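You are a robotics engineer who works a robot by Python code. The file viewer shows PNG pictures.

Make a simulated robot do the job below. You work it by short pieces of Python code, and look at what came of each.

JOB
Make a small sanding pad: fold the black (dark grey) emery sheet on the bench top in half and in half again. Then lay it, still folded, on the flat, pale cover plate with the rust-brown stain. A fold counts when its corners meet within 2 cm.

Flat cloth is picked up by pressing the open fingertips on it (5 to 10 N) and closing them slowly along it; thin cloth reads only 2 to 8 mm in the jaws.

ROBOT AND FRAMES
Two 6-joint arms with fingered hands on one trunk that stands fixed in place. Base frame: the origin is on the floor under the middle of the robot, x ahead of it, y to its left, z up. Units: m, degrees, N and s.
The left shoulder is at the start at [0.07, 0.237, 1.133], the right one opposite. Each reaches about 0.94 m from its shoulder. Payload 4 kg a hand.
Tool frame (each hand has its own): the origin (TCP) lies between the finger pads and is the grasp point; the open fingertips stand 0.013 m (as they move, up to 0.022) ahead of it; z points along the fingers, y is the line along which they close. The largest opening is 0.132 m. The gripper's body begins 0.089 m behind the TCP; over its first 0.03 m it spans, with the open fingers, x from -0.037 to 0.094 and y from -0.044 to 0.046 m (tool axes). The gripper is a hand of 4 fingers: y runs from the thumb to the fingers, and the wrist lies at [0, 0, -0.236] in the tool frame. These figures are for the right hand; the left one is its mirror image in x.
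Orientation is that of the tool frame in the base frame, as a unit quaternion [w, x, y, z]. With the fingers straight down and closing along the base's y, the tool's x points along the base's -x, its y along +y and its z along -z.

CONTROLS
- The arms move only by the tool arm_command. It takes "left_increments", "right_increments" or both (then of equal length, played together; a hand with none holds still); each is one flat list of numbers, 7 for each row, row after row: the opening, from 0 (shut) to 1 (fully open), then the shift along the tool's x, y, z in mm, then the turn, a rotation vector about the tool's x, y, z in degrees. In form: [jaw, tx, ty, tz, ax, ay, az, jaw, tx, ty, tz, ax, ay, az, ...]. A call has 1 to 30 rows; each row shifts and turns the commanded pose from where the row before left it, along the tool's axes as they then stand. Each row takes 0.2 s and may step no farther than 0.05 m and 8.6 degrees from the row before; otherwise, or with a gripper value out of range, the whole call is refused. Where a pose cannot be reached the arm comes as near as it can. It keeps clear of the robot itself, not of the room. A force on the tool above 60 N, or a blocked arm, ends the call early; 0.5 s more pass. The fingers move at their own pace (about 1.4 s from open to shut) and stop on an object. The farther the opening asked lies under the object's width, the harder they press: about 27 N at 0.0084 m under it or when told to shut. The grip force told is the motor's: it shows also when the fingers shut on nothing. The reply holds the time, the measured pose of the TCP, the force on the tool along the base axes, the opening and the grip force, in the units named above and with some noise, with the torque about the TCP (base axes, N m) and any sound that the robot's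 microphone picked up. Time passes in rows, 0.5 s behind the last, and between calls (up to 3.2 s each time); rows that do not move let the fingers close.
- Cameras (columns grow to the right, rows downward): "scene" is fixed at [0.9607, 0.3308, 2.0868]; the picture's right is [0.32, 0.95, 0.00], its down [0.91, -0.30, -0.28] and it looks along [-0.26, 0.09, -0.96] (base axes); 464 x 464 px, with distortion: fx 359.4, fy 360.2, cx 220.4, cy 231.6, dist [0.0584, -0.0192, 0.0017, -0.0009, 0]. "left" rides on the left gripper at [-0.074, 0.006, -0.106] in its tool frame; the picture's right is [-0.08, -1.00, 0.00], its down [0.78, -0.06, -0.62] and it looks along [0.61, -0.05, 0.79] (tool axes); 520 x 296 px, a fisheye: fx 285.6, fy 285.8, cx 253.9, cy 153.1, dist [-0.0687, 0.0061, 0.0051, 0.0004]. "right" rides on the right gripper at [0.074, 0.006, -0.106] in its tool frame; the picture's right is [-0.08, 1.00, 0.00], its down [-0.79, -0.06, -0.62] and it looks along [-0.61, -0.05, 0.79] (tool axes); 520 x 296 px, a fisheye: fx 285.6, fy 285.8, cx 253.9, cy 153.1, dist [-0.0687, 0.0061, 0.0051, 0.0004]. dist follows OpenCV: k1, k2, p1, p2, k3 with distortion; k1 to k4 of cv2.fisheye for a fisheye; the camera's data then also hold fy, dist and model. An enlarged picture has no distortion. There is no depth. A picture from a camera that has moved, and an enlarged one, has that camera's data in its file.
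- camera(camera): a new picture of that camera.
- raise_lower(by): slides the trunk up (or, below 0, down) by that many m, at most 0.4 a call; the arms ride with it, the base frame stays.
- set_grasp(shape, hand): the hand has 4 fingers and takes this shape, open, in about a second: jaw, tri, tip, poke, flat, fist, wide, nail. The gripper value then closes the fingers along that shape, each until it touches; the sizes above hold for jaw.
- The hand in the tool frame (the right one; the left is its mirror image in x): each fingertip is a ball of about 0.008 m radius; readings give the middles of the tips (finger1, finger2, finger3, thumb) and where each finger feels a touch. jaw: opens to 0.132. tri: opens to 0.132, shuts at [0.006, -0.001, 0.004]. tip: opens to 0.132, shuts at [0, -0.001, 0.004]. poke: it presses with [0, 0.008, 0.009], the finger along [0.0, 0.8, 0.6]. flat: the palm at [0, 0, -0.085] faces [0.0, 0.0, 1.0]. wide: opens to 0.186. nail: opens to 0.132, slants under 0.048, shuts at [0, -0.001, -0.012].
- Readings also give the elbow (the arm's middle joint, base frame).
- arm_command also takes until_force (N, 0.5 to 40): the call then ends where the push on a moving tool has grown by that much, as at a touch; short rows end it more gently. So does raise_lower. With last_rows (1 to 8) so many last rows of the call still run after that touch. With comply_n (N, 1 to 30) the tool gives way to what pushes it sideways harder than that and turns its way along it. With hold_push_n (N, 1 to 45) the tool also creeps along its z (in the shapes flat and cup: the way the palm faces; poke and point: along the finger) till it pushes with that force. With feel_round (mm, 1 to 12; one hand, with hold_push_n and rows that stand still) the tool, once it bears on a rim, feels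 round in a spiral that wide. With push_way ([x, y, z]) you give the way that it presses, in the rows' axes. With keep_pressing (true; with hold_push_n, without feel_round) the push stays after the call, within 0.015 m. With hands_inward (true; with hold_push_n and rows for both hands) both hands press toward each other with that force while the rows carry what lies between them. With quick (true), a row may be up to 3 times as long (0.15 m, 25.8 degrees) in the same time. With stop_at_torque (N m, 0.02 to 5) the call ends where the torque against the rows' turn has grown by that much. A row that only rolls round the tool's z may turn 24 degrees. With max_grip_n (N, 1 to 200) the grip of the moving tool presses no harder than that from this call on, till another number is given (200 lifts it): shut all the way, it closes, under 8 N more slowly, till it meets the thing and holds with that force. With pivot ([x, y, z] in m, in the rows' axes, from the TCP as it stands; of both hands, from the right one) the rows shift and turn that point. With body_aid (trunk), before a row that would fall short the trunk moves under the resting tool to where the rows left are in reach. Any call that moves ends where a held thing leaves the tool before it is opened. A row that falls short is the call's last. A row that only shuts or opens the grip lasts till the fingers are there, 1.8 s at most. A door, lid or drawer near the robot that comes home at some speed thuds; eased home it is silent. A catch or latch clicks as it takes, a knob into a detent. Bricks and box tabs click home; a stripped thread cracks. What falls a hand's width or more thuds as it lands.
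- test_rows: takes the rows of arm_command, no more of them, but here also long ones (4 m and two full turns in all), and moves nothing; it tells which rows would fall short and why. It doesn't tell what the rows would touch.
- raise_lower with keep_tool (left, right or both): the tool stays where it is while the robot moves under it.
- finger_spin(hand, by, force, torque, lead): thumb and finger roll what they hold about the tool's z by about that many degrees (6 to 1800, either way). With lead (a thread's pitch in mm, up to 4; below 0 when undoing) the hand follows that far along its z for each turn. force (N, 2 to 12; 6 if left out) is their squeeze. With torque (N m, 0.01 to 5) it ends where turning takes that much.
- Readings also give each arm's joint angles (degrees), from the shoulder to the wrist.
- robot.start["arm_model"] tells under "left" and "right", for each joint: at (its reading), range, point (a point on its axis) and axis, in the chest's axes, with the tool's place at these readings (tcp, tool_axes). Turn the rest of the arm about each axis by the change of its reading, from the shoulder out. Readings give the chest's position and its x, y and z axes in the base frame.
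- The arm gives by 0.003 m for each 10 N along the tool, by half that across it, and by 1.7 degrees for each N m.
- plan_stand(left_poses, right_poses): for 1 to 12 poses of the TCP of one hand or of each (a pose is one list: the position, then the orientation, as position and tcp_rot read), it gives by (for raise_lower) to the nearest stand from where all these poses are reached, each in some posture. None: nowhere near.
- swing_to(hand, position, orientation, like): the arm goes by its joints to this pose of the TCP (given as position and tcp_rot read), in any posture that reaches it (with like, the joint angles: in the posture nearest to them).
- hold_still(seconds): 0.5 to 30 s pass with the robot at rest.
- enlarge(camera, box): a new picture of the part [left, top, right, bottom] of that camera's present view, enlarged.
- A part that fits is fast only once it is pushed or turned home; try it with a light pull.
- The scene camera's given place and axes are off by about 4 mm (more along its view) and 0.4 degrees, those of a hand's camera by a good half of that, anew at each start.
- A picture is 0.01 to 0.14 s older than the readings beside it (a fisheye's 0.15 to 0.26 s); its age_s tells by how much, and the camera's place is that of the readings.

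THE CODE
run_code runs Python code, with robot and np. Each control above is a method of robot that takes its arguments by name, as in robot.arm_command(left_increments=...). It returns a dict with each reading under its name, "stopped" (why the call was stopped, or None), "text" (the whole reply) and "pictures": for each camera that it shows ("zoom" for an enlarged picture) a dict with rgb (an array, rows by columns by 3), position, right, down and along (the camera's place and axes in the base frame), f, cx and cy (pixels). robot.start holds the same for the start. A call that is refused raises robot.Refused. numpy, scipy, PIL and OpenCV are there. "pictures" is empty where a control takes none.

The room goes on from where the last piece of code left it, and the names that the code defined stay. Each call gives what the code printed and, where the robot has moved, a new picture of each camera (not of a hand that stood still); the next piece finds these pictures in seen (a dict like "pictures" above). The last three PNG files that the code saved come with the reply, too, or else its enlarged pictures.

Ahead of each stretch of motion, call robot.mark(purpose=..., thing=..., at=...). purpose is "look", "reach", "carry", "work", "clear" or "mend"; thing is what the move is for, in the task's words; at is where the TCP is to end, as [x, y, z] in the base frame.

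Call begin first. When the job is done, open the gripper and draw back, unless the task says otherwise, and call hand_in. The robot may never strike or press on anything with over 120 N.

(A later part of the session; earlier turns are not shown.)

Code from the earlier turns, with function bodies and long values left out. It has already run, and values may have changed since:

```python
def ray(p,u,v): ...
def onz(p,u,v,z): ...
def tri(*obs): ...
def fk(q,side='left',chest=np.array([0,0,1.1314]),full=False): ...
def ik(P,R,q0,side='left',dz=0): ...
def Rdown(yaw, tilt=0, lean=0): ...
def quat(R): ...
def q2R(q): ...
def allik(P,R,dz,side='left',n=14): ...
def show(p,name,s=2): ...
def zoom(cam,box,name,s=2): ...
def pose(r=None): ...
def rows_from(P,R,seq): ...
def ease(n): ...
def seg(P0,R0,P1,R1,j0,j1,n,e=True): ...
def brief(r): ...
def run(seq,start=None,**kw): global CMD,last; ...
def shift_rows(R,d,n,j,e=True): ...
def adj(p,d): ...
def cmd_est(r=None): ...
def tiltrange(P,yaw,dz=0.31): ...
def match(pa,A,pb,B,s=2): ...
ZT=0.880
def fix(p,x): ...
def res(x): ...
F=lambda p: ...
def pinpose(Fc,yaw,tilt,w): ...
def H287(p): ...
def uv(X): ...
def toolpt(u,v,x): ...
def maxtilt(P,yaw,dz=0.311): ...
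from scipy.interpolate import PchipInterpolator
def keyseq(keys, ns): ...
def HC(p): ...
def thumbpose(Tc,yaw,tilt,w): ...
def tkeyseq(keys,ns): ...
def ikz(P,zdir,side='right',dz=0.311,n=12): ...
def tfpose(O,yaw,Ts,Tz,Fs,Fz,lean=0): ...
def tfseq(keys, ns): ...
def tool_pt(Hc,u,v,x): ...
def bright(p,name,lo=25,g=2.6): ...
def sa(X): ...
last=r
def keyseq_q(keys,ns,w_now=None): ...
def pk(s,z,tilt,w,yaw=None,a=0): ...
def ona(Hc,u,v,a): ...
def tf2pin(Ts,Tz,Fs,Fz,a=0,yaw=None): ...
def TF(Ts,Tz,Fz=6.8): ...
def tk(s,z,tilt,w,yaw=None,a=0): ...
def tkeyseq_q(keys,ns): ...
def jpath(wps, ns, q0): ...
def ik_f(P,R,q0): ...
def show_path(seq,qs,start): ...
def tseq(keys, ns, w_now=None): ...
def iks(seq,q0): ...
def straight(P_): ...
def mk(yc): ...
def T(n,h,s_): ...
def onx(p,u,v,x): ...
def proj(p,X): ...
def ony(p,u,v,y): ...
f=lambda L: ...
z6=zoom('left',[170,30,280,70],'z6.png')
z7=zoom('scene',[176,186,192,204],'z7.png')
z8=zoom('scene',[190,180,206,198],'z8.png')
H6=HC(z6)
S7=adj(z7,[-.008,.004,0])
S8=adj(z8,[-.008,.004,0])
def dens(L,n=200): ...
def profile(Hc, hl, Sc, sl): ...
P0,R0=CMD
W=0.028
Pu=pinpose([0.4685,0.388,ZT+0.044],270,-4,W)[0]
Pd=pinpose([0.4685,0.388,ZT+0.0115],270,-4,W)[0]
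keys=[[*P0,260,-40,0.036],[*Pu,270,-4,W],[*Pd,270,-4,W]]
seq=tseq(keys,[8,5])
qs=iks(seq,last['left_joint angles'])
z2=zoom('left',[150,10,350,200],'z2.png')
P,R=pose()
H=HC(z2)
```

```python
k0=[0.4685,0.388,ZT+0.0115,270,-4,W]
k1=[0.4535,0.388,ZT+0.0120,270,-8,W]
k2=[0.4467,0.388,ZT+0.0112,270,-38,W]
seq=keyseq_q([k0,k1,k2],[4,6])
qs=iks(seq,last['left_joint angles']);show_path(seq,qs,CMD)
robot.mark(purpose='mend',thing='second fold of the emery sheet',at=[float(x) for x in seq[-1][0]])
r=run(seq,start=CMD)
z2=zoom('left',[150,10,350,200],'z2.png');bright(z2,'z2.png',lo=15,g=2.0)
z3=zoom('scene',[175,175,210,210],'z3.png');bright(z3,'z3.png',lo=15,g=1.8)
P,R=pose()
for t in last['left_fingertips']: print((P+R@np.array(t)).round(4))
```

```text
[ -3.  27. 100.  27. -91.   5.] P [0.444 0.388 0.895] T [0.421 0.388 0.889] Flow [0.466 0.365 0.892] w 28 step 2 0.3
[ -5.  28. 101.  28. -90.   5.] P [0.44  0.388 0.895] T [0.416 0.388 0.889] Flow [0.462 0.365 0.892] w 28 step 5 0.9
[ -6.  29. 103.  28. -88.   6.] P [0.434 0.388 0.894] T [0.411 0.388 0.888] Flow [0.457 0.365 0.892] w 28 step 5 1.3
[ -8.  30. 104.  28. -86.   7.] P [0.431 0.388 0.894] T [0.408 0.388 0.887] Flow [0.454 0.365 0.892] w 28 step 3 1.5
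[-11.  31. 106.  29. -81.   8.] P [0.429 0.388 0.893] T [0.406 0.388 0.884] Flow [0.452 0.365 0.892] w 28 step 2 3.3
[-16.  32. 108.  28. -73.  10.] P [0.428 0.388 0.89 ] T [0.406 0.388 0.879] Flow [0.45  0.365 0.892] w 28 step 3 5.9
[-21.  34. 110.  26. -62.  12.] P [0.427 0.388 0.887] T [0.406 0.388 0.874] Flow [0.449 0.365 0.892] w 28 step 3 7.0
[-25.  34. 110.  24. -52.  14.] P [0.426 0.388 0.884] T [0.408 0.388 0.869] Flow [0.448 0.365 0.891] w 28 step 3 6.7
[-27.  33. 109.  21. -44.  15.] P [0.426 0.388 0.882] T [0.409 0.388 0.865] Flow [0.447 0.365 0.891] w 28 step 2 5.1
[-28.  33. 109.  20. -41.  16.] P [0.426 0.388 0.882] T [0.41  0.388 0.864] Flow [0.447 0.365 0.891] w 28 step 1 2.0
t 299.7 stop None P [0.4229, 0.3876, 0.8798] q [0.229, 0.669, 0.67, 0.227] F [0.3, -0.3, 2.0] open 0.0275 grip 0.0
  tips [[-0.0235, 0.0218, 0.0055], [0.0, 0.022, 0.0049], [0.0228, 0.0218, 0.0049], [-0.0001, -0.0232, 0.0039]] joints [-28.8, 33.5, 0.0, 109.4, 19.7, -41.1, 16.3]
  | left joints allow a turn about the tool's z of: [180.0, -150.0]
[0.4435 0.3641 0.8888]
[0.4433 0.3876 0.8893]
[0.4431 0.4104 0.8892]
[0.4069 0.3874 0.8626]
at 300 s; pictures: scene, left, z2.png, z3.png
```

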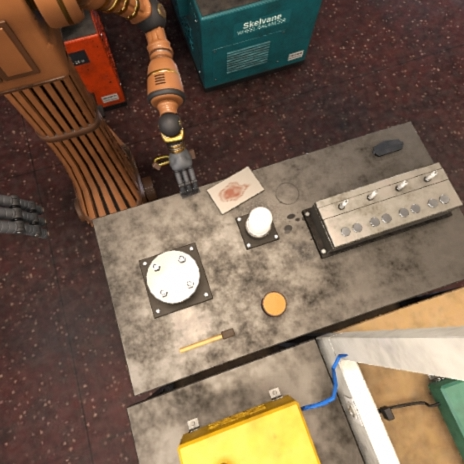

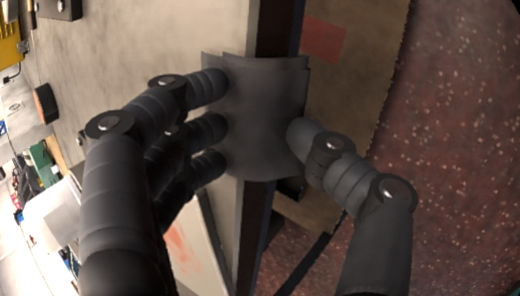

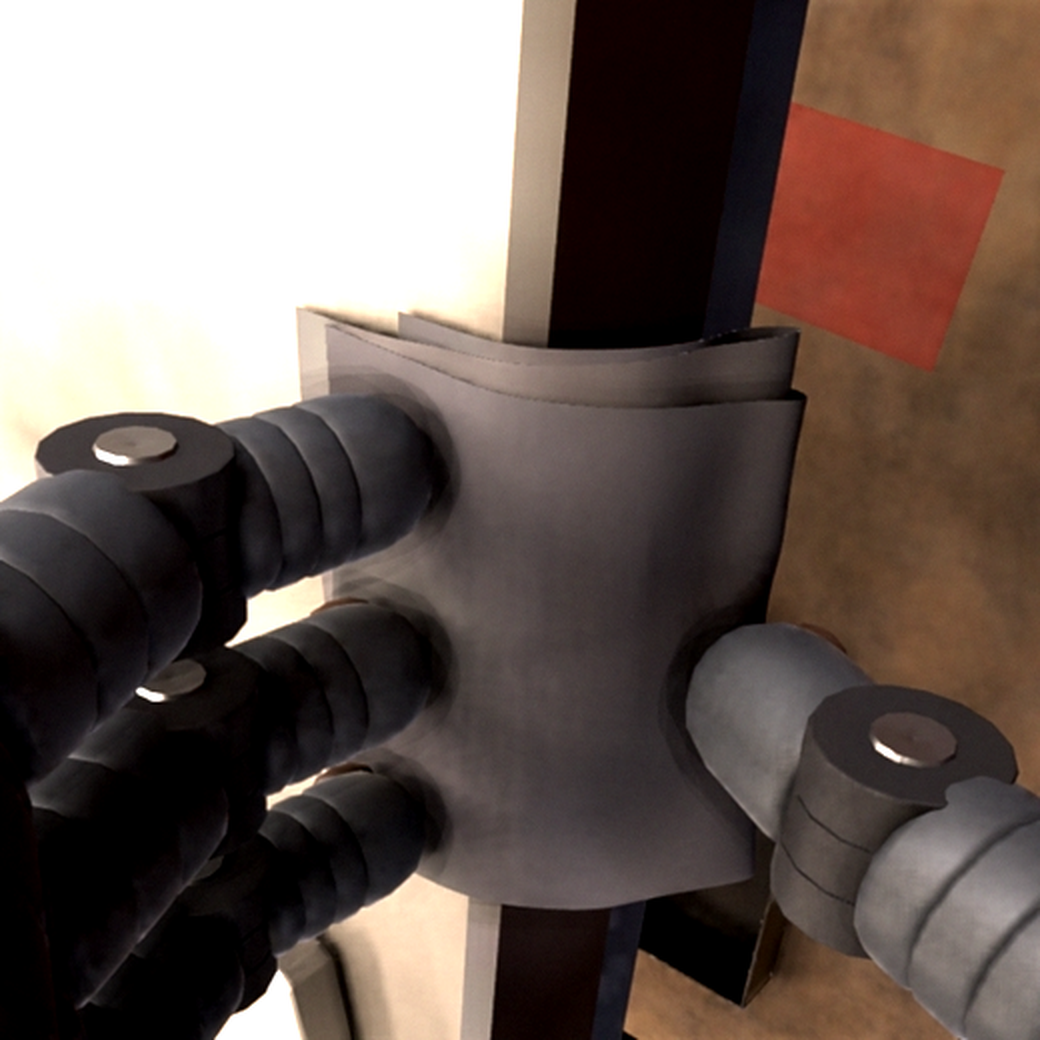

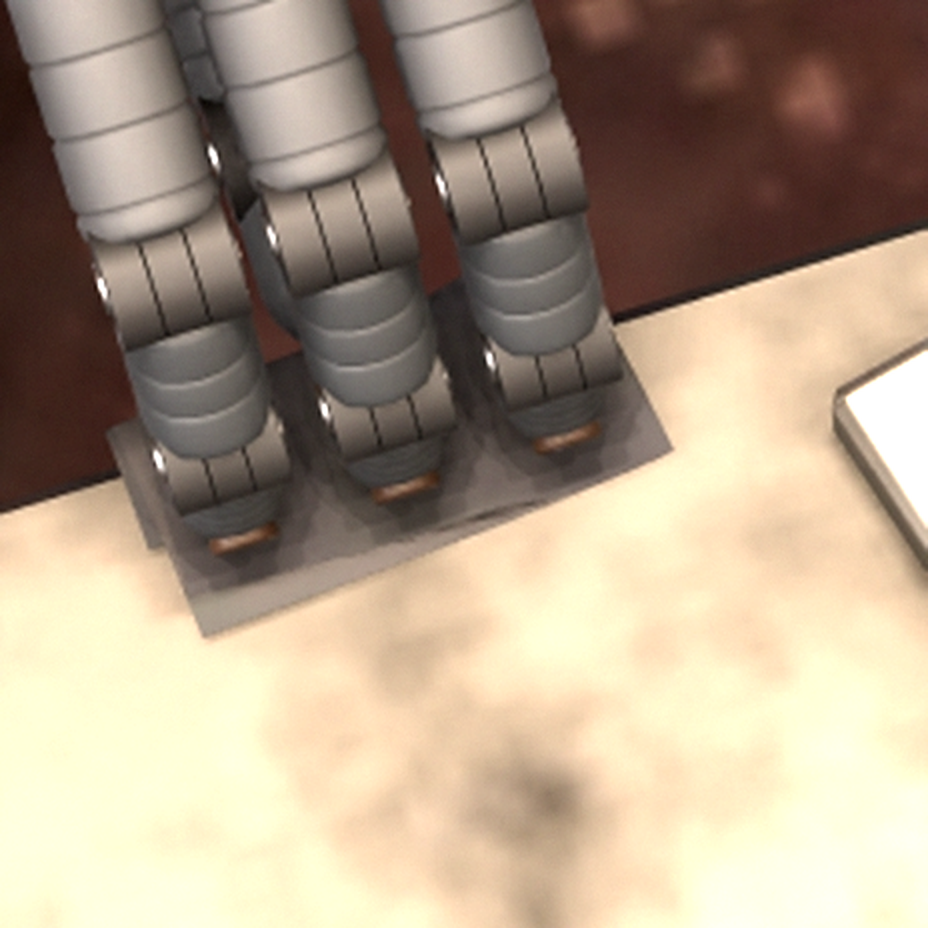

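```python
H=HC(z2)
for n,h,z in [('base inner',(399,312),2),('flap inner',(297,307),3),('flap outer',(327,324),4),('edge top',(503,340),0),('edge low',(549,345),-3)]:
    print(n,onz(H,h[0]/2,h[1]/2,ZT+z/1000).round(4))
yb=onz(H,399/2,312/2,ZT+0.002)[1]
def f(L):
    Q=np.array([[float(x) for x in ony(H,u,v,yb+dy)] for (u,v),dy in L]);d=np.diff(Q,axis=0)
    return Q.tolist(),'slopes',np.degrees(np.arctan2(-d[:,1],-d[:,0])).round(0).tolist(),'len',round(float(np.linalg.norm(d,axis=1).sum()),1)
print('inner',f([((297,307),0.0026),((400,340),0.002),((500,362),0.0015),((600,362),0.001),((700,350),0.0005),((800,331),0.0)]))
print('outer',f([((327,324),0.0025),((420,366),0.0035),((500,392),0.004),((600,406),0.005),((700,404),0.0058),((806,397),0.0064)]))
print('spine1',f([((420,875),0.066),((470,897),0.067),((540,908),0.068),((610,909),0.068),((690,892),0.068),((752,877),0.068)]))
```

```text
base inner [0.4448 0.3522 0.882 ]
flap inner [0.4573 0.3547 0.883 ]
flap outer [0.4522 0.3548 0.884 ]
edge top [0.4341 0.3523 0.88  ]
edge low [0.4312 0.3526 0.877 ]
inner ([[457.5, 2.8], [443.6, 3.1], [433.2, 1.5], [426.5, -4.5], [421.4, -13.2], [417.0, -24.5]], 'slopes', [-1.0, 9.0, 42.0, 60.0, 69.0], 'len', 55.6)
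outer ([[452.0, 4.2], [440.7, 3.6], [432.7, 1.8], [426.1, -4.7], [421.0, -14.3], [415.5, -25.7]], 'slopes', [3.0, 13.0, 45.0, 62.0, 64.0], 'len', 52.3)
spine1 ([[439.4, 3.2], [433.0, 1.2], [426.1, -3.9], [419.6, -9.6], [413.8, -19.0], [409.3, -26.9]], 'slopes', [17.0, 36.0, 41.0, 58.0, 60.0], 'len', 44.1)
at 300 s; pictures: none, as the robot has not moved
```

```python
k2=[0.4467,0.388,ZT+0.0112,270,-38,W]
k3=[0.4603,0.388,ZT+0.0112,270,-27,W]
seq=keyseq_q([k2,k3],[6])
robot.mark(purpose='mend',thing='second fold of the emery sheet',at=[float(x) for x in seq[-1][0]])
r=run(seq,start=CMD)
z2=zoom('left',[150,10,350,200],'z2.png');bright(z2,'z2.png',lo=15,g=2.0)
z3=zoom('scene',[175,175,210,210],'z3.png');bright(z3,'z3.png',lo=15,g=1.8)
P,R=pose()
for t in last['left_fingertips']: print((P+R@np.array(t)).round(4))
```

```text
t 301.4 stop None P [0.4363, 0.3889, 0.8865] q [0.164, 0.687, 0.688, 0.163] F [-0.7, -0.2, 1.5] open 0.0272 grip 2.8
  tips [[-0.0228, 0.0181, 0.0047], [-0.0002, 0.019, 0.0047], [0.0234, 0.0186, 0.0039], [0.0, -0.0197, 0.0018]] joints [-20.6, 33.0, 0.0, 108.6, 25.5, -58.8, 11.8]
  | left joints allow a turn about the tool's z of: [180.0, -160.0]
[0.4546 0.3661 0.8905]
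[0.4554 0.3887 0.8909]
[0.4546 0.4123 0.8914]
[0.4195 0.3889 0.876 ]
at 301 s; pictures: scene, left, z2.png, z3.png
```

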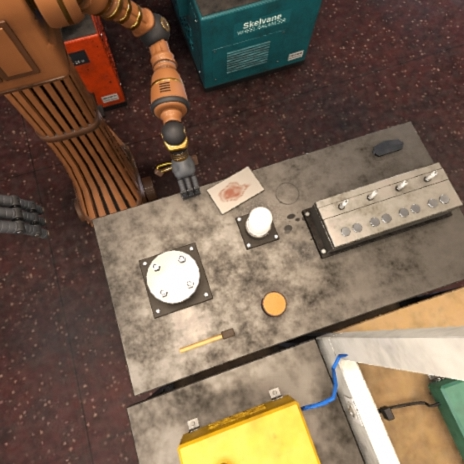

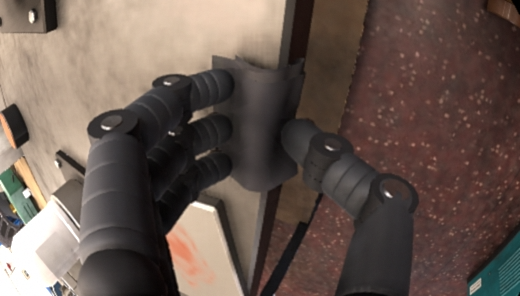

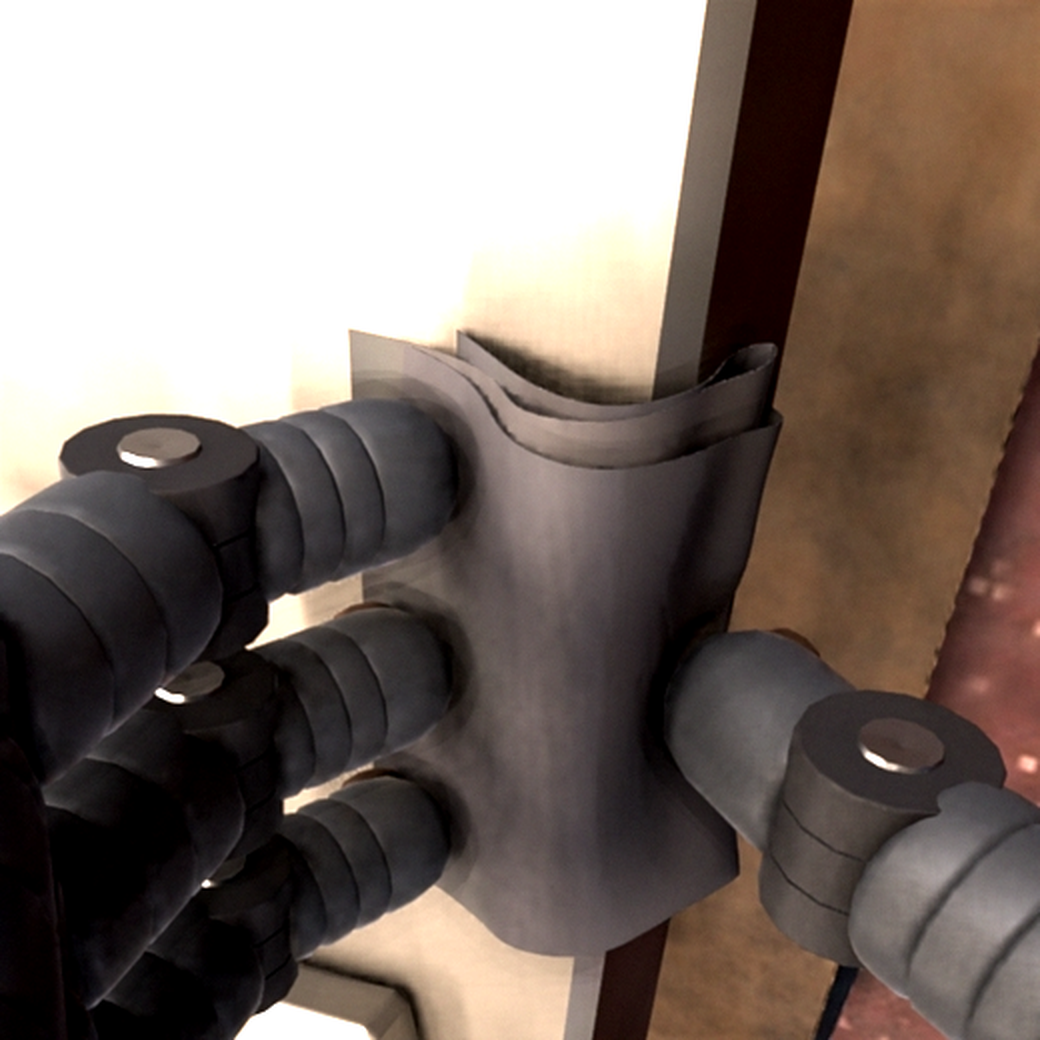

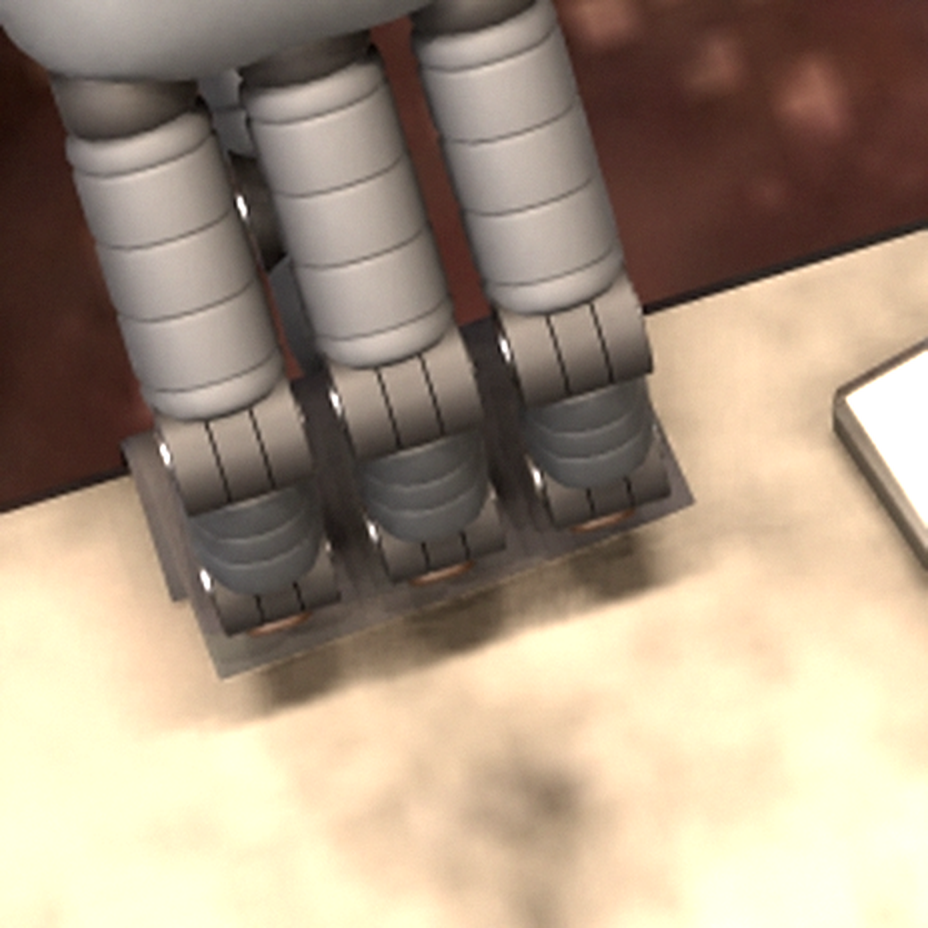

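```python
H=HC(z2)
for n,h,z in [('base inner',(457,330),1),('flap inner',(349,330),1.5),('flap outer',(405,345),2.5),('edge top',(653,398),0),('edge low',(698,385),-3)]:
    print(n,onz(H,h[0]/2,h[1]/2,ZT+z/1000).round(4))
yb=onz(H,457/2,330/2,ZT+0.001)[1]
print('base',f([((457,330),0),((510,372),0),((560,396),0),((620,405),0),((700,385),0),((740,352),0),((776,345),0)]))
print('inner',f([((349,330),0.0015),((410,343),0.0015),((470,367),0.0015),((515,403),0.001),((580,422),0.001),((660,410),0.0005),((730,382),0.0),((776,350),0)]))
print('outer',f([((405,345),0.002),((470,385),0.003),((510,437),0.004),((560,461),0.0045),((620,469),0.005),((700,450),0.0058),((780,420),0.0064)]))
print('spine1',f([((437,886),0.066),((470,912),0.066),((510,946),0.067),((570,956),0.068),((620,945),0.068),((680,912),0.068),((738,877),0.068)]))
```

```text
base inner [0.4551 0.3546 0.881 ]
flap inner [0.4667 0.357  0.8815]
flap outer [0.4598 0.3566 0.8825]
edge top [0.4353 0.3565 0.88  ]
edge low [0.4323 0.3555 0.877 ]
base ([[455.1, 1.0], [446.1, 7.4], [440.1, 9.6], [435.2, 8.2], [431.4, -0.6], [431.4, -11.3], [429.3, -15.6]], 'slopes', [-35.0, -20.0, 16.0, 67.0, 90.0, 64.0], 'len', 47.6)
inner ([[465.1, 3.8], [458.9, 3.1], [451.4, 4.9], [443.6, 11.1], [437.3, 11.4], [432.4, 5.8], [429.5, -3.1], [428.8, -14.2]], 'slopes', [6.0, -13.0, -38.0, -3.0, 49.0, 72.0, 86.0], 'len', 58.1)
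outer ([[459.7, 2.6], [451.1, 5.3], [443.7, 11.3], [438.5, 12.1], [434.0, 9.3], [430.4, -0.7], [427.0, -14.0]], 'slopes', [-17.0, -39.0, -9.0, 32.0, 70.0, 76.0], 'len', 53.5)
spine1 ([[452.6, 5.0], [446.9, 6.9], [440.6, 8.5], [434.1, 5.3], [429.7, 0.5], [425.6, -8.7], [421.5, -18.8]], 'slopes', [-18.0, -14.0, 26.0, 47.0, 66.0, 68.0], 'len', 47.2)
at 301 s; pictures: none, as the robot has not moved
```

```python
k3=[0.4603,0.388,ZT+0.0112,270,-27,W]
k4=[0.4650,0.388,ZT+0.0118,270,-5,W]
k5=[0.4860,0.388,ZT+0.0125,270,8,W]
seq=keyseq_q([k3,k4,k5],[5,5])
qs=iks(seq,last['left_joint angles']);show_path(seq,qs,CMD)
print(robot.test_rows(left_increments=rows_from(*CMD,seq))['text'].split('\n')[0])
robot.mark(purpose='mend',thing='second fold of the emery sheet',at=[float(x) for x in seq[-1][0]])
r=run(seq,start=CMD)
z2=zoom('left',[150,10,350,200],'z2.png');bright(z2,'z2.png',lo=15,g=2.0)
z3=zoom('scene',[175,175,215,215],'z3.png');bright(z3,'z3.png',lo=15,g=1.8)
P,R=pose()
for t in last['left_fingertips']: print((P+R@np.array(t)).round(4))
```

```text
[-19.  32. 108.  26. -62.  11.] P [0.439 0.388 0.886] T [0.419 0.388 0.873] Flow [0.461 0.365 0.891] w 28 step 1 1.8
[-16.  32. 107.  27. -68.  10.] P [0.439 0.388 0.888] T [0.418 0.388 0.876] Flow [0.461 0.365 0.891] w 28 step 2 4.4
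[-12.  31. 106.  28. -77.   8.] P [0.44  0.388 0.891] T [0.418 0.388 0.88 ] Flow [0.462 0.365 0.891] w 28 step 3 5.7
[ -7.  29. 103.  28. -85.   6.] P [0.441 0.388 0.893] T [0.418 0.388 0.885] Flow [0.464 0.365 0.892] w 28 step 3 5.7
[ -4.  28. 101.  27. -91.   5.] P [0.443 0.388 0.895] T [0.419 0.388 0.889] Flow [0.465 0.365 0.892] w 28 step 2 4.4
[ -1.  26.  98.  26. -95.   4.] P [0.446 0.388 0.896] T [0.422 0.388 0.892] Flow [0.468 0.365 0.892] w 28 step 4 3.4
[  3.  25.  95.  25. -99.   2.] P [0.452 0.388 0.898] T [0.428 0.388 0.895] Flow [0.473 0.365 0.892] w 28 step 6 3.5
[   6.   23.   91.   23. -102.    0.] P [0.458 0.388 0.899] T [0.434 0.388 0.897] Flow [0.479 0.365 0.892] w 28 step 6 3.1
[   9.   22.   88.   22. -104.   -1.] P [0.463 0.388 0.9  ] T [0.439 0.388 0.899] Flow [0.484 0.365 0.892] w 28 step 5 2.2
[   9.   22.   87.   22. -105.   -1.] P [0.465 0.388 0.901] T [0.441 0.388 0.9  ] Flow [0.486 0.365 0.892] w 28 step 2 0.8
every row is in reach
t 303.5 stop stopped in row 9 (left hand): the held thing left the tool; the commanded pose is now the measured one P [0.4467, 0.3893, 0.8944] q [-0.011, 0.707, 0.707, -0.012] F [-0.2, 0.9, 0.9] open 0.0274 grip 0.1
  tips [[-0.0226, 0.0216, 0.0052], [-0.0004, 0.022, 0.0057], [0.0228, 0.0219, 0.0055], [0.0004, -0.0237, 0.004]] joints [1.8, 25.3, 0.0, 95.2, 25.5, -98.3, 2.3]
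  | left joints allow a turn about the tool's z of: [170.0, -170.0]
  | stopped in row 9 (left hand): the held thing left the tool; the commanded pose is now the measured one
[0.4681 0.3667 0.8885]
[0.4685 0.3889 0.888 ]
[0.4684 0.4121 0.8882]
[0.4229 0.3897 0.8912]
at 303 s; pictures: scene, left, z2.png, z3.png
```

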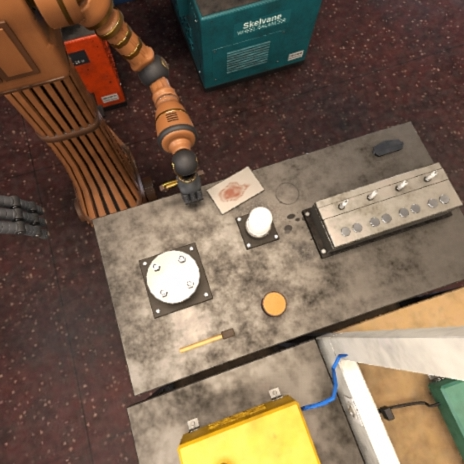

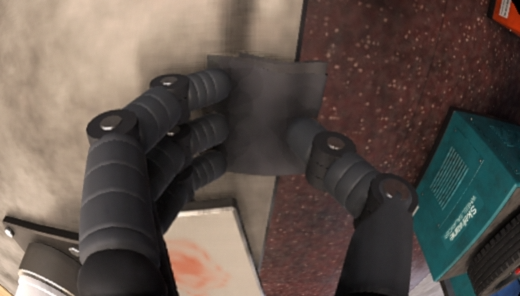

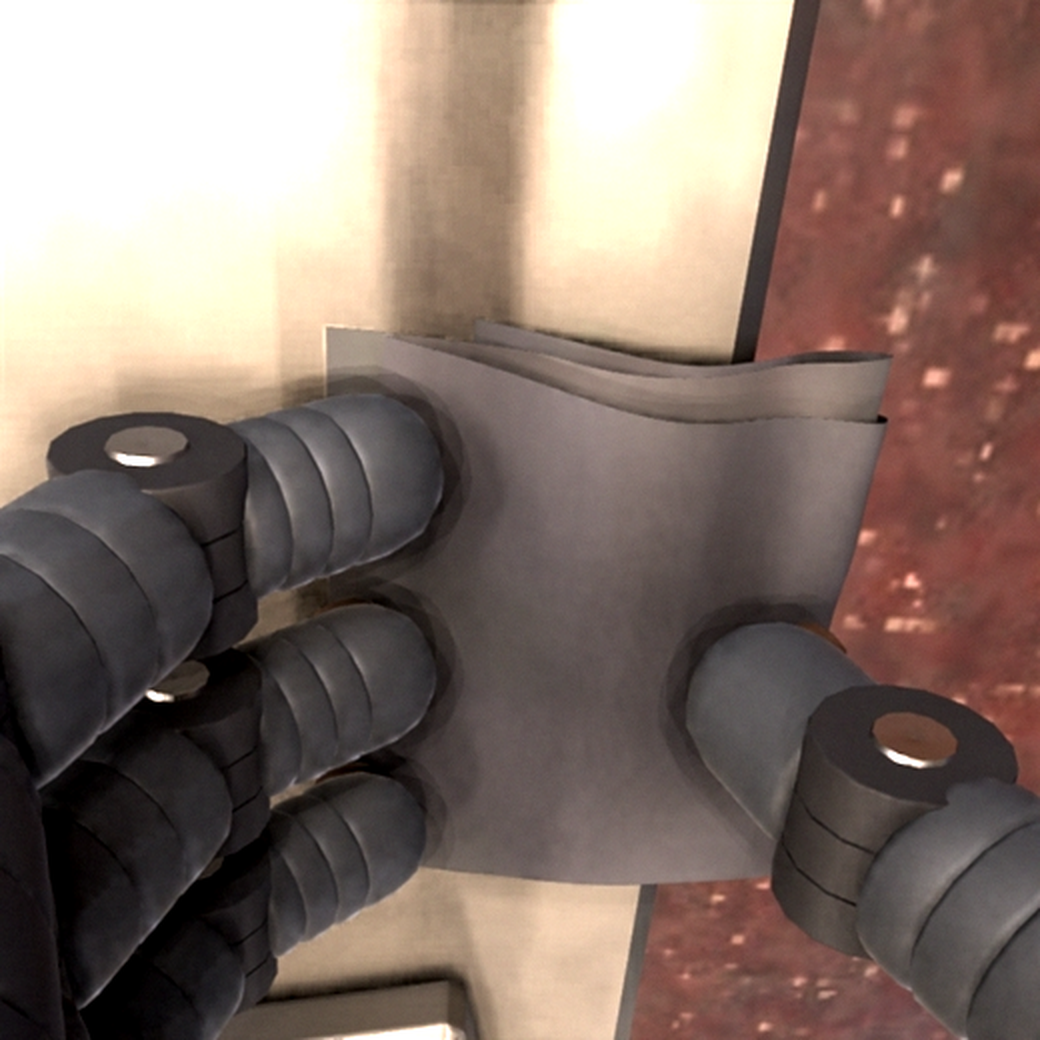

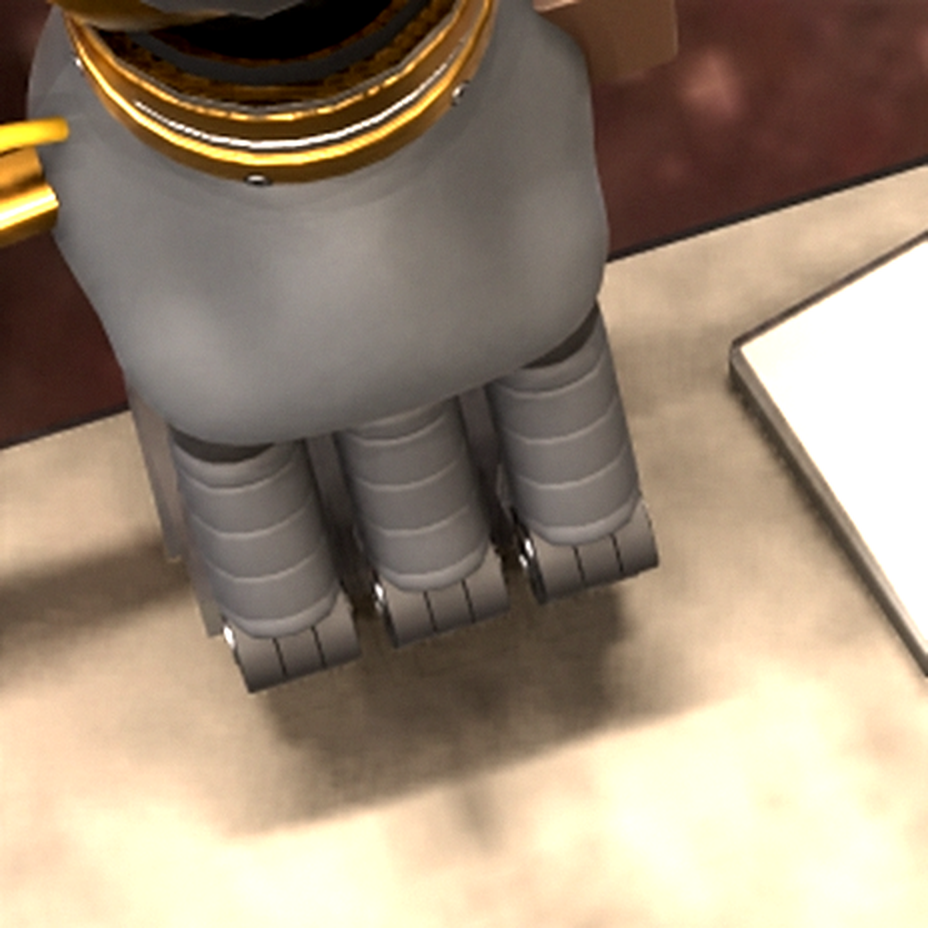

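```python
CMD=pose()
H=HC(z2)
for n,h,z in [('base inner',(475,319),1),('flap inner',(327,327),1.5),('flap outer',(387,335),2.5),('edge top',(733,362),0),('edge low',(756,361),-2),('f1',(365,472),9),('f2',(370,672),9),('f3',(362,835),9)]:
    print(n,onz(H,h[0]/2,h[1]/2,ZT+z/1000).round(4))
yb=onz(H,475/2,319/2,ZT+0.001)[1]
print('base',f([((475,319),0),((560,339),0),((640,359),0),((710,366),0),((780,359),0),((850,352),0),((894,356),0)]))
print('inner',f([((327,327),0.0015),((400,335),0.0015),((470,340),0.0015),((540,353),0.001),((620,374),0.001),((700,378),0.0005),((790,365),0.0),((894,357),0)]))
print('outer',f([((387,335),0.002),((470,359),0.003),((550,385),0.004),((640,414),0.0045),((710,422),0.005),((790,419),0.0058),((887,422),0.0064)]))
print('spine1',f([((425,867),0.066),((500,877),0.066),((580,883),0.067),((660,884),0.068),((770,877),0.068)]))
print(CMD)
```

```text
base inner [0.4584 0.3561 0.881 ]
flap inner [0.4723 0.3576 0.8815]
flap outer [0.4666 0.3577 0.8825]
edge top [0.4327 0.3589 0.88  ]
edge low [0.43   0.3593 0.878 ]
f1 [0.4683 0.3687 0.889 ]
f2 [0.4679 0.3915 0.889 ]
f3 [0.469  0.4145 0.889 ]
base ([[458.4, 1.0], [450.4, 5.1], [443.2, 9.1], [436.8, 9.7], [429.8, 6.5], [422.3, 3.1], [418.0, 3.4]], 'slopes', [-27.0, -29.0, -5.0, 25.0, 24.0, -4.0], 'len', 43.9)
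inner ([[472.3, 1.6], [465.4, 2.5], [458.7, 2.6], [452.2, 6.3], [445.1, 10.5], [437.9, 11.5], [429.1, 8.0], [418.1, 3.7]], 'slopes', [-7.0, -1.0, -30.0, -31.0, -8.0, 22.0, 21.0], 'len', 57.9)
outer ([[466.7, 1.2], [458.7, 3.4], [451.0, 6.2], [442.8, 10.7], [436.1, 10.3], [427.6, 6.2], [417.2, 3.8]], 'slopes', [-15.0, -20.0, -29.0, 3.0, 26.0, 13.0], 'len', 52.7)
spine1 ([[461.6, 5.7], [452.2, 7.1], [442.1, 6.6], [431.7, 5.1], [417.0, 3.0]], 'slopes', [-8.0, 3.0, 8.0, 8.0], 'len', 45.0)
(array([0.4467, 0.3893, 0.8944]), array([[-0.    ,  0.9995, -0.0325],
       [ 1.    , -0.    , -0.0014],
       [-0.0014, -0.0325, -0.9995]]))
at 303 s; pictures: none, as the robot has not moved
```

```python
P0,R0=CMD
W=0.028
Pu=pinpose([0.444,0.391,ZT+0.034],270,8,W)[0]
keys=[[*P0,270,1.9,W],[P0[0]+0.001,P0[1],P0[2]+0.026,270,4,W],[*Pu,270,8,W]]
seq=tseq(keys,[3,3])
qs=iks(seq,last['left_joint angles']);show_path(seq,qs,CMD)
robot.mark(purpose='mend',thing='folded emery sheet',at=[float(x) for x in pinpose([0.444,0.391,ZT+0.016],270,8,W)[0]])
r=run(seq,start=CMD)
z2=zoom('left',[130,10,300,180],'z2.png');bright(z2,'z2.png',lo=15,g=2.0)
z3=zoom('scene',[177,180,207,210],'z3.png');bright(z3,'z3.png',lo=15,g=1.8)
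P,R=pose()
for t in last['left_fingertips']: print((P+R@np.array(t)).round(4))
```

```text
[   2.   25.   96.   26. -100.    2.] P [0.447 0.389 0.901] T [0.423 0.389 0.898] Flow [0.469 0.366 0.895] w 28 step 7 0.4
[   3.   26.   97.   26. -102.    3.] P [0.447 0.389 0.913] T [0.423 0.389 0.91 ] Flow [0.469 0.366 0.907] w 28 step 12 0.8
[   4.   26.   97.   27. -104.    3.] P [0.448 0.389 0.92 ] T [0.423 0.389 0.918] Flow [0.469 0.366 0.914] w 28 step 7 1.0
[   4.   26.   97.   27. -105.    3.] P [0.441 0.39  0.921] T [0.417 0.39  0.92 ] Flow [0.463 0.367 0.914] w 28 step 7 1.4
[   3.   27.   98.   27. -107.    4.] P [0.429 0.391 0.922] T [0.405 0.391 0.921] Flow [0.451 0.368 0.914] w 28 step 12 1.7
[   2.   27.   98.   28. -108.    4.] P [0.423 0.391 0.922] T [0.399 0.391 0.921] Flow [0.444 0.368 0.914] w 28 step 6 0.8
t 305.1 stop None P [0.4244, 0.3922, 0.9242] q [-0.048, 0.705, 0.706, -0.048] F [0.3, -0.5, -0.7] open 0.0278 grip 0.0
  tips [[-0.0226, 0.0216, 0.0052], [-0.0004, 0.022, 0.0057], [0.0228, 0.0219, 0.0055], [0.0004, -0.0237, 0.004]] joints [2.4, 27.2, 0.0, 98.6, 28.2, -107.8, 4.2]
  | left joints allow a turn about the tool's z of: [170.0, -160.0]
[0.4451 0.3696 0.9161]
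[0.4454 0.3918 0.9156]
[0.4453 0.415  0.9158]
[0.4004 0.3926 0.9234]
at 305 s; pictures: scene, left, z2.png, z3.png
```

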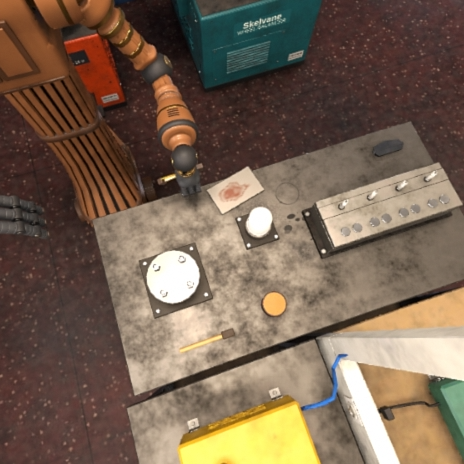

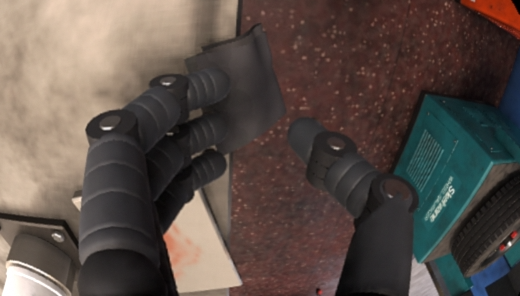

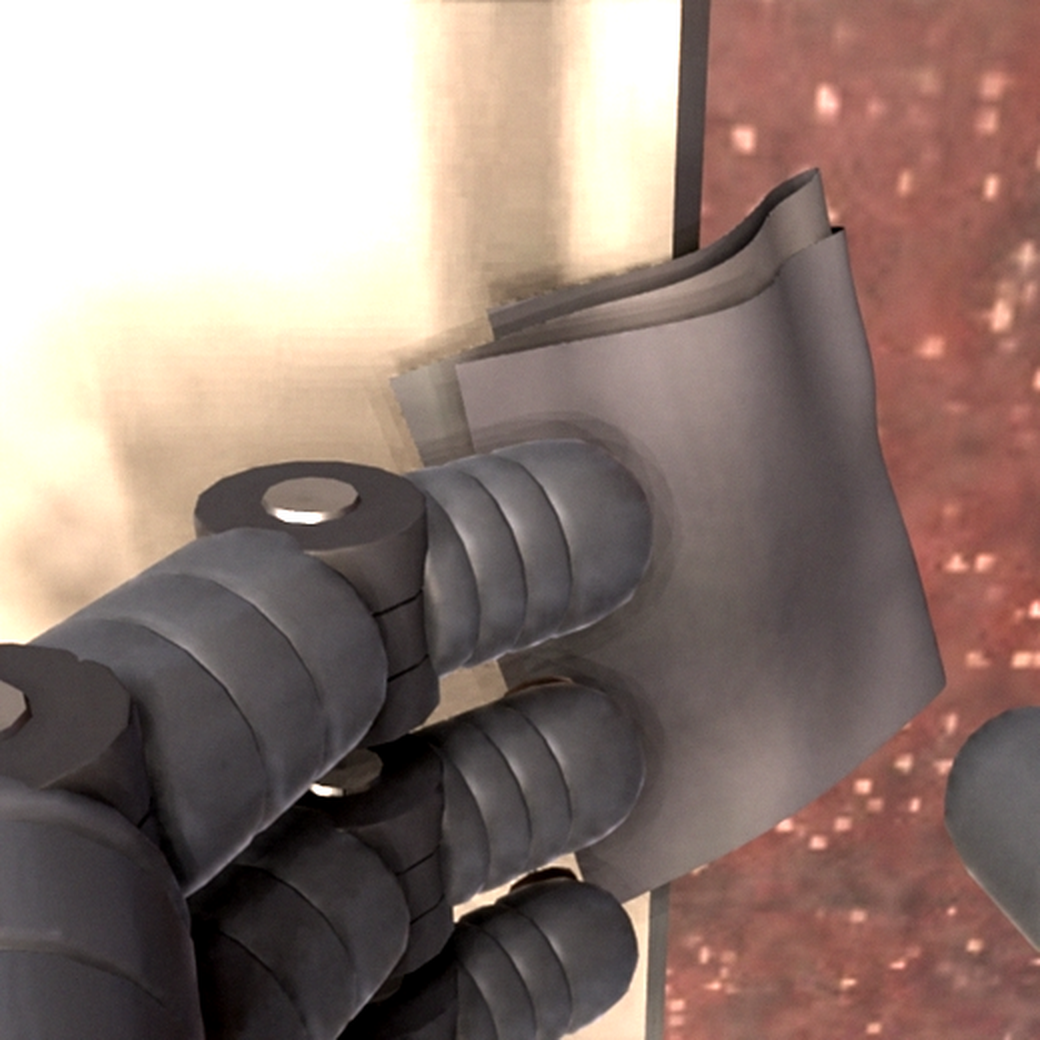

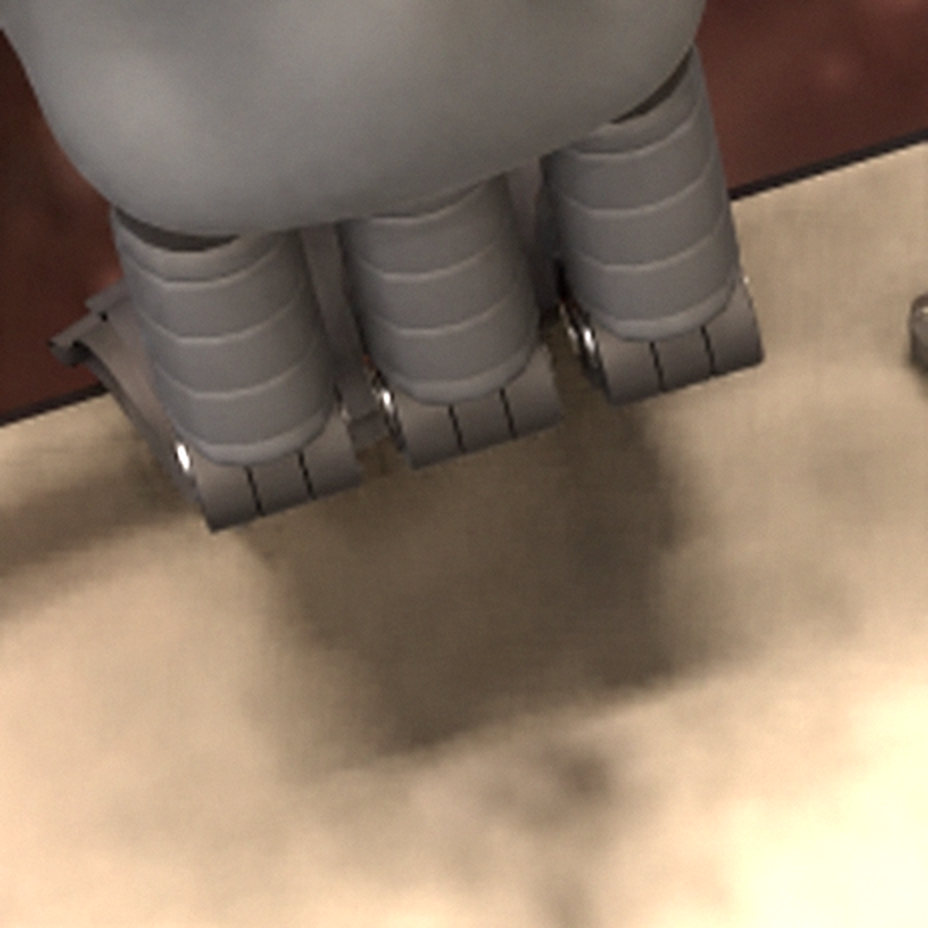

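```python
z2o=z2
z2=zoom('left',[150,10,300,180],'z2.png');bright(z2,'z2.png',lo=15,g=2.0)
z3=zoom('scene',[172,174,202,204],'z3.png');bright(z3,'z3.png',lo=15,g=1.8)
z4=zoom('left',[185,115,255,185],'z4.png');bright(z4,'z4.png',lo=10,g=2.4)
```

```text
at 305 s; pictures: z2.png, z3.png, z4.png
```

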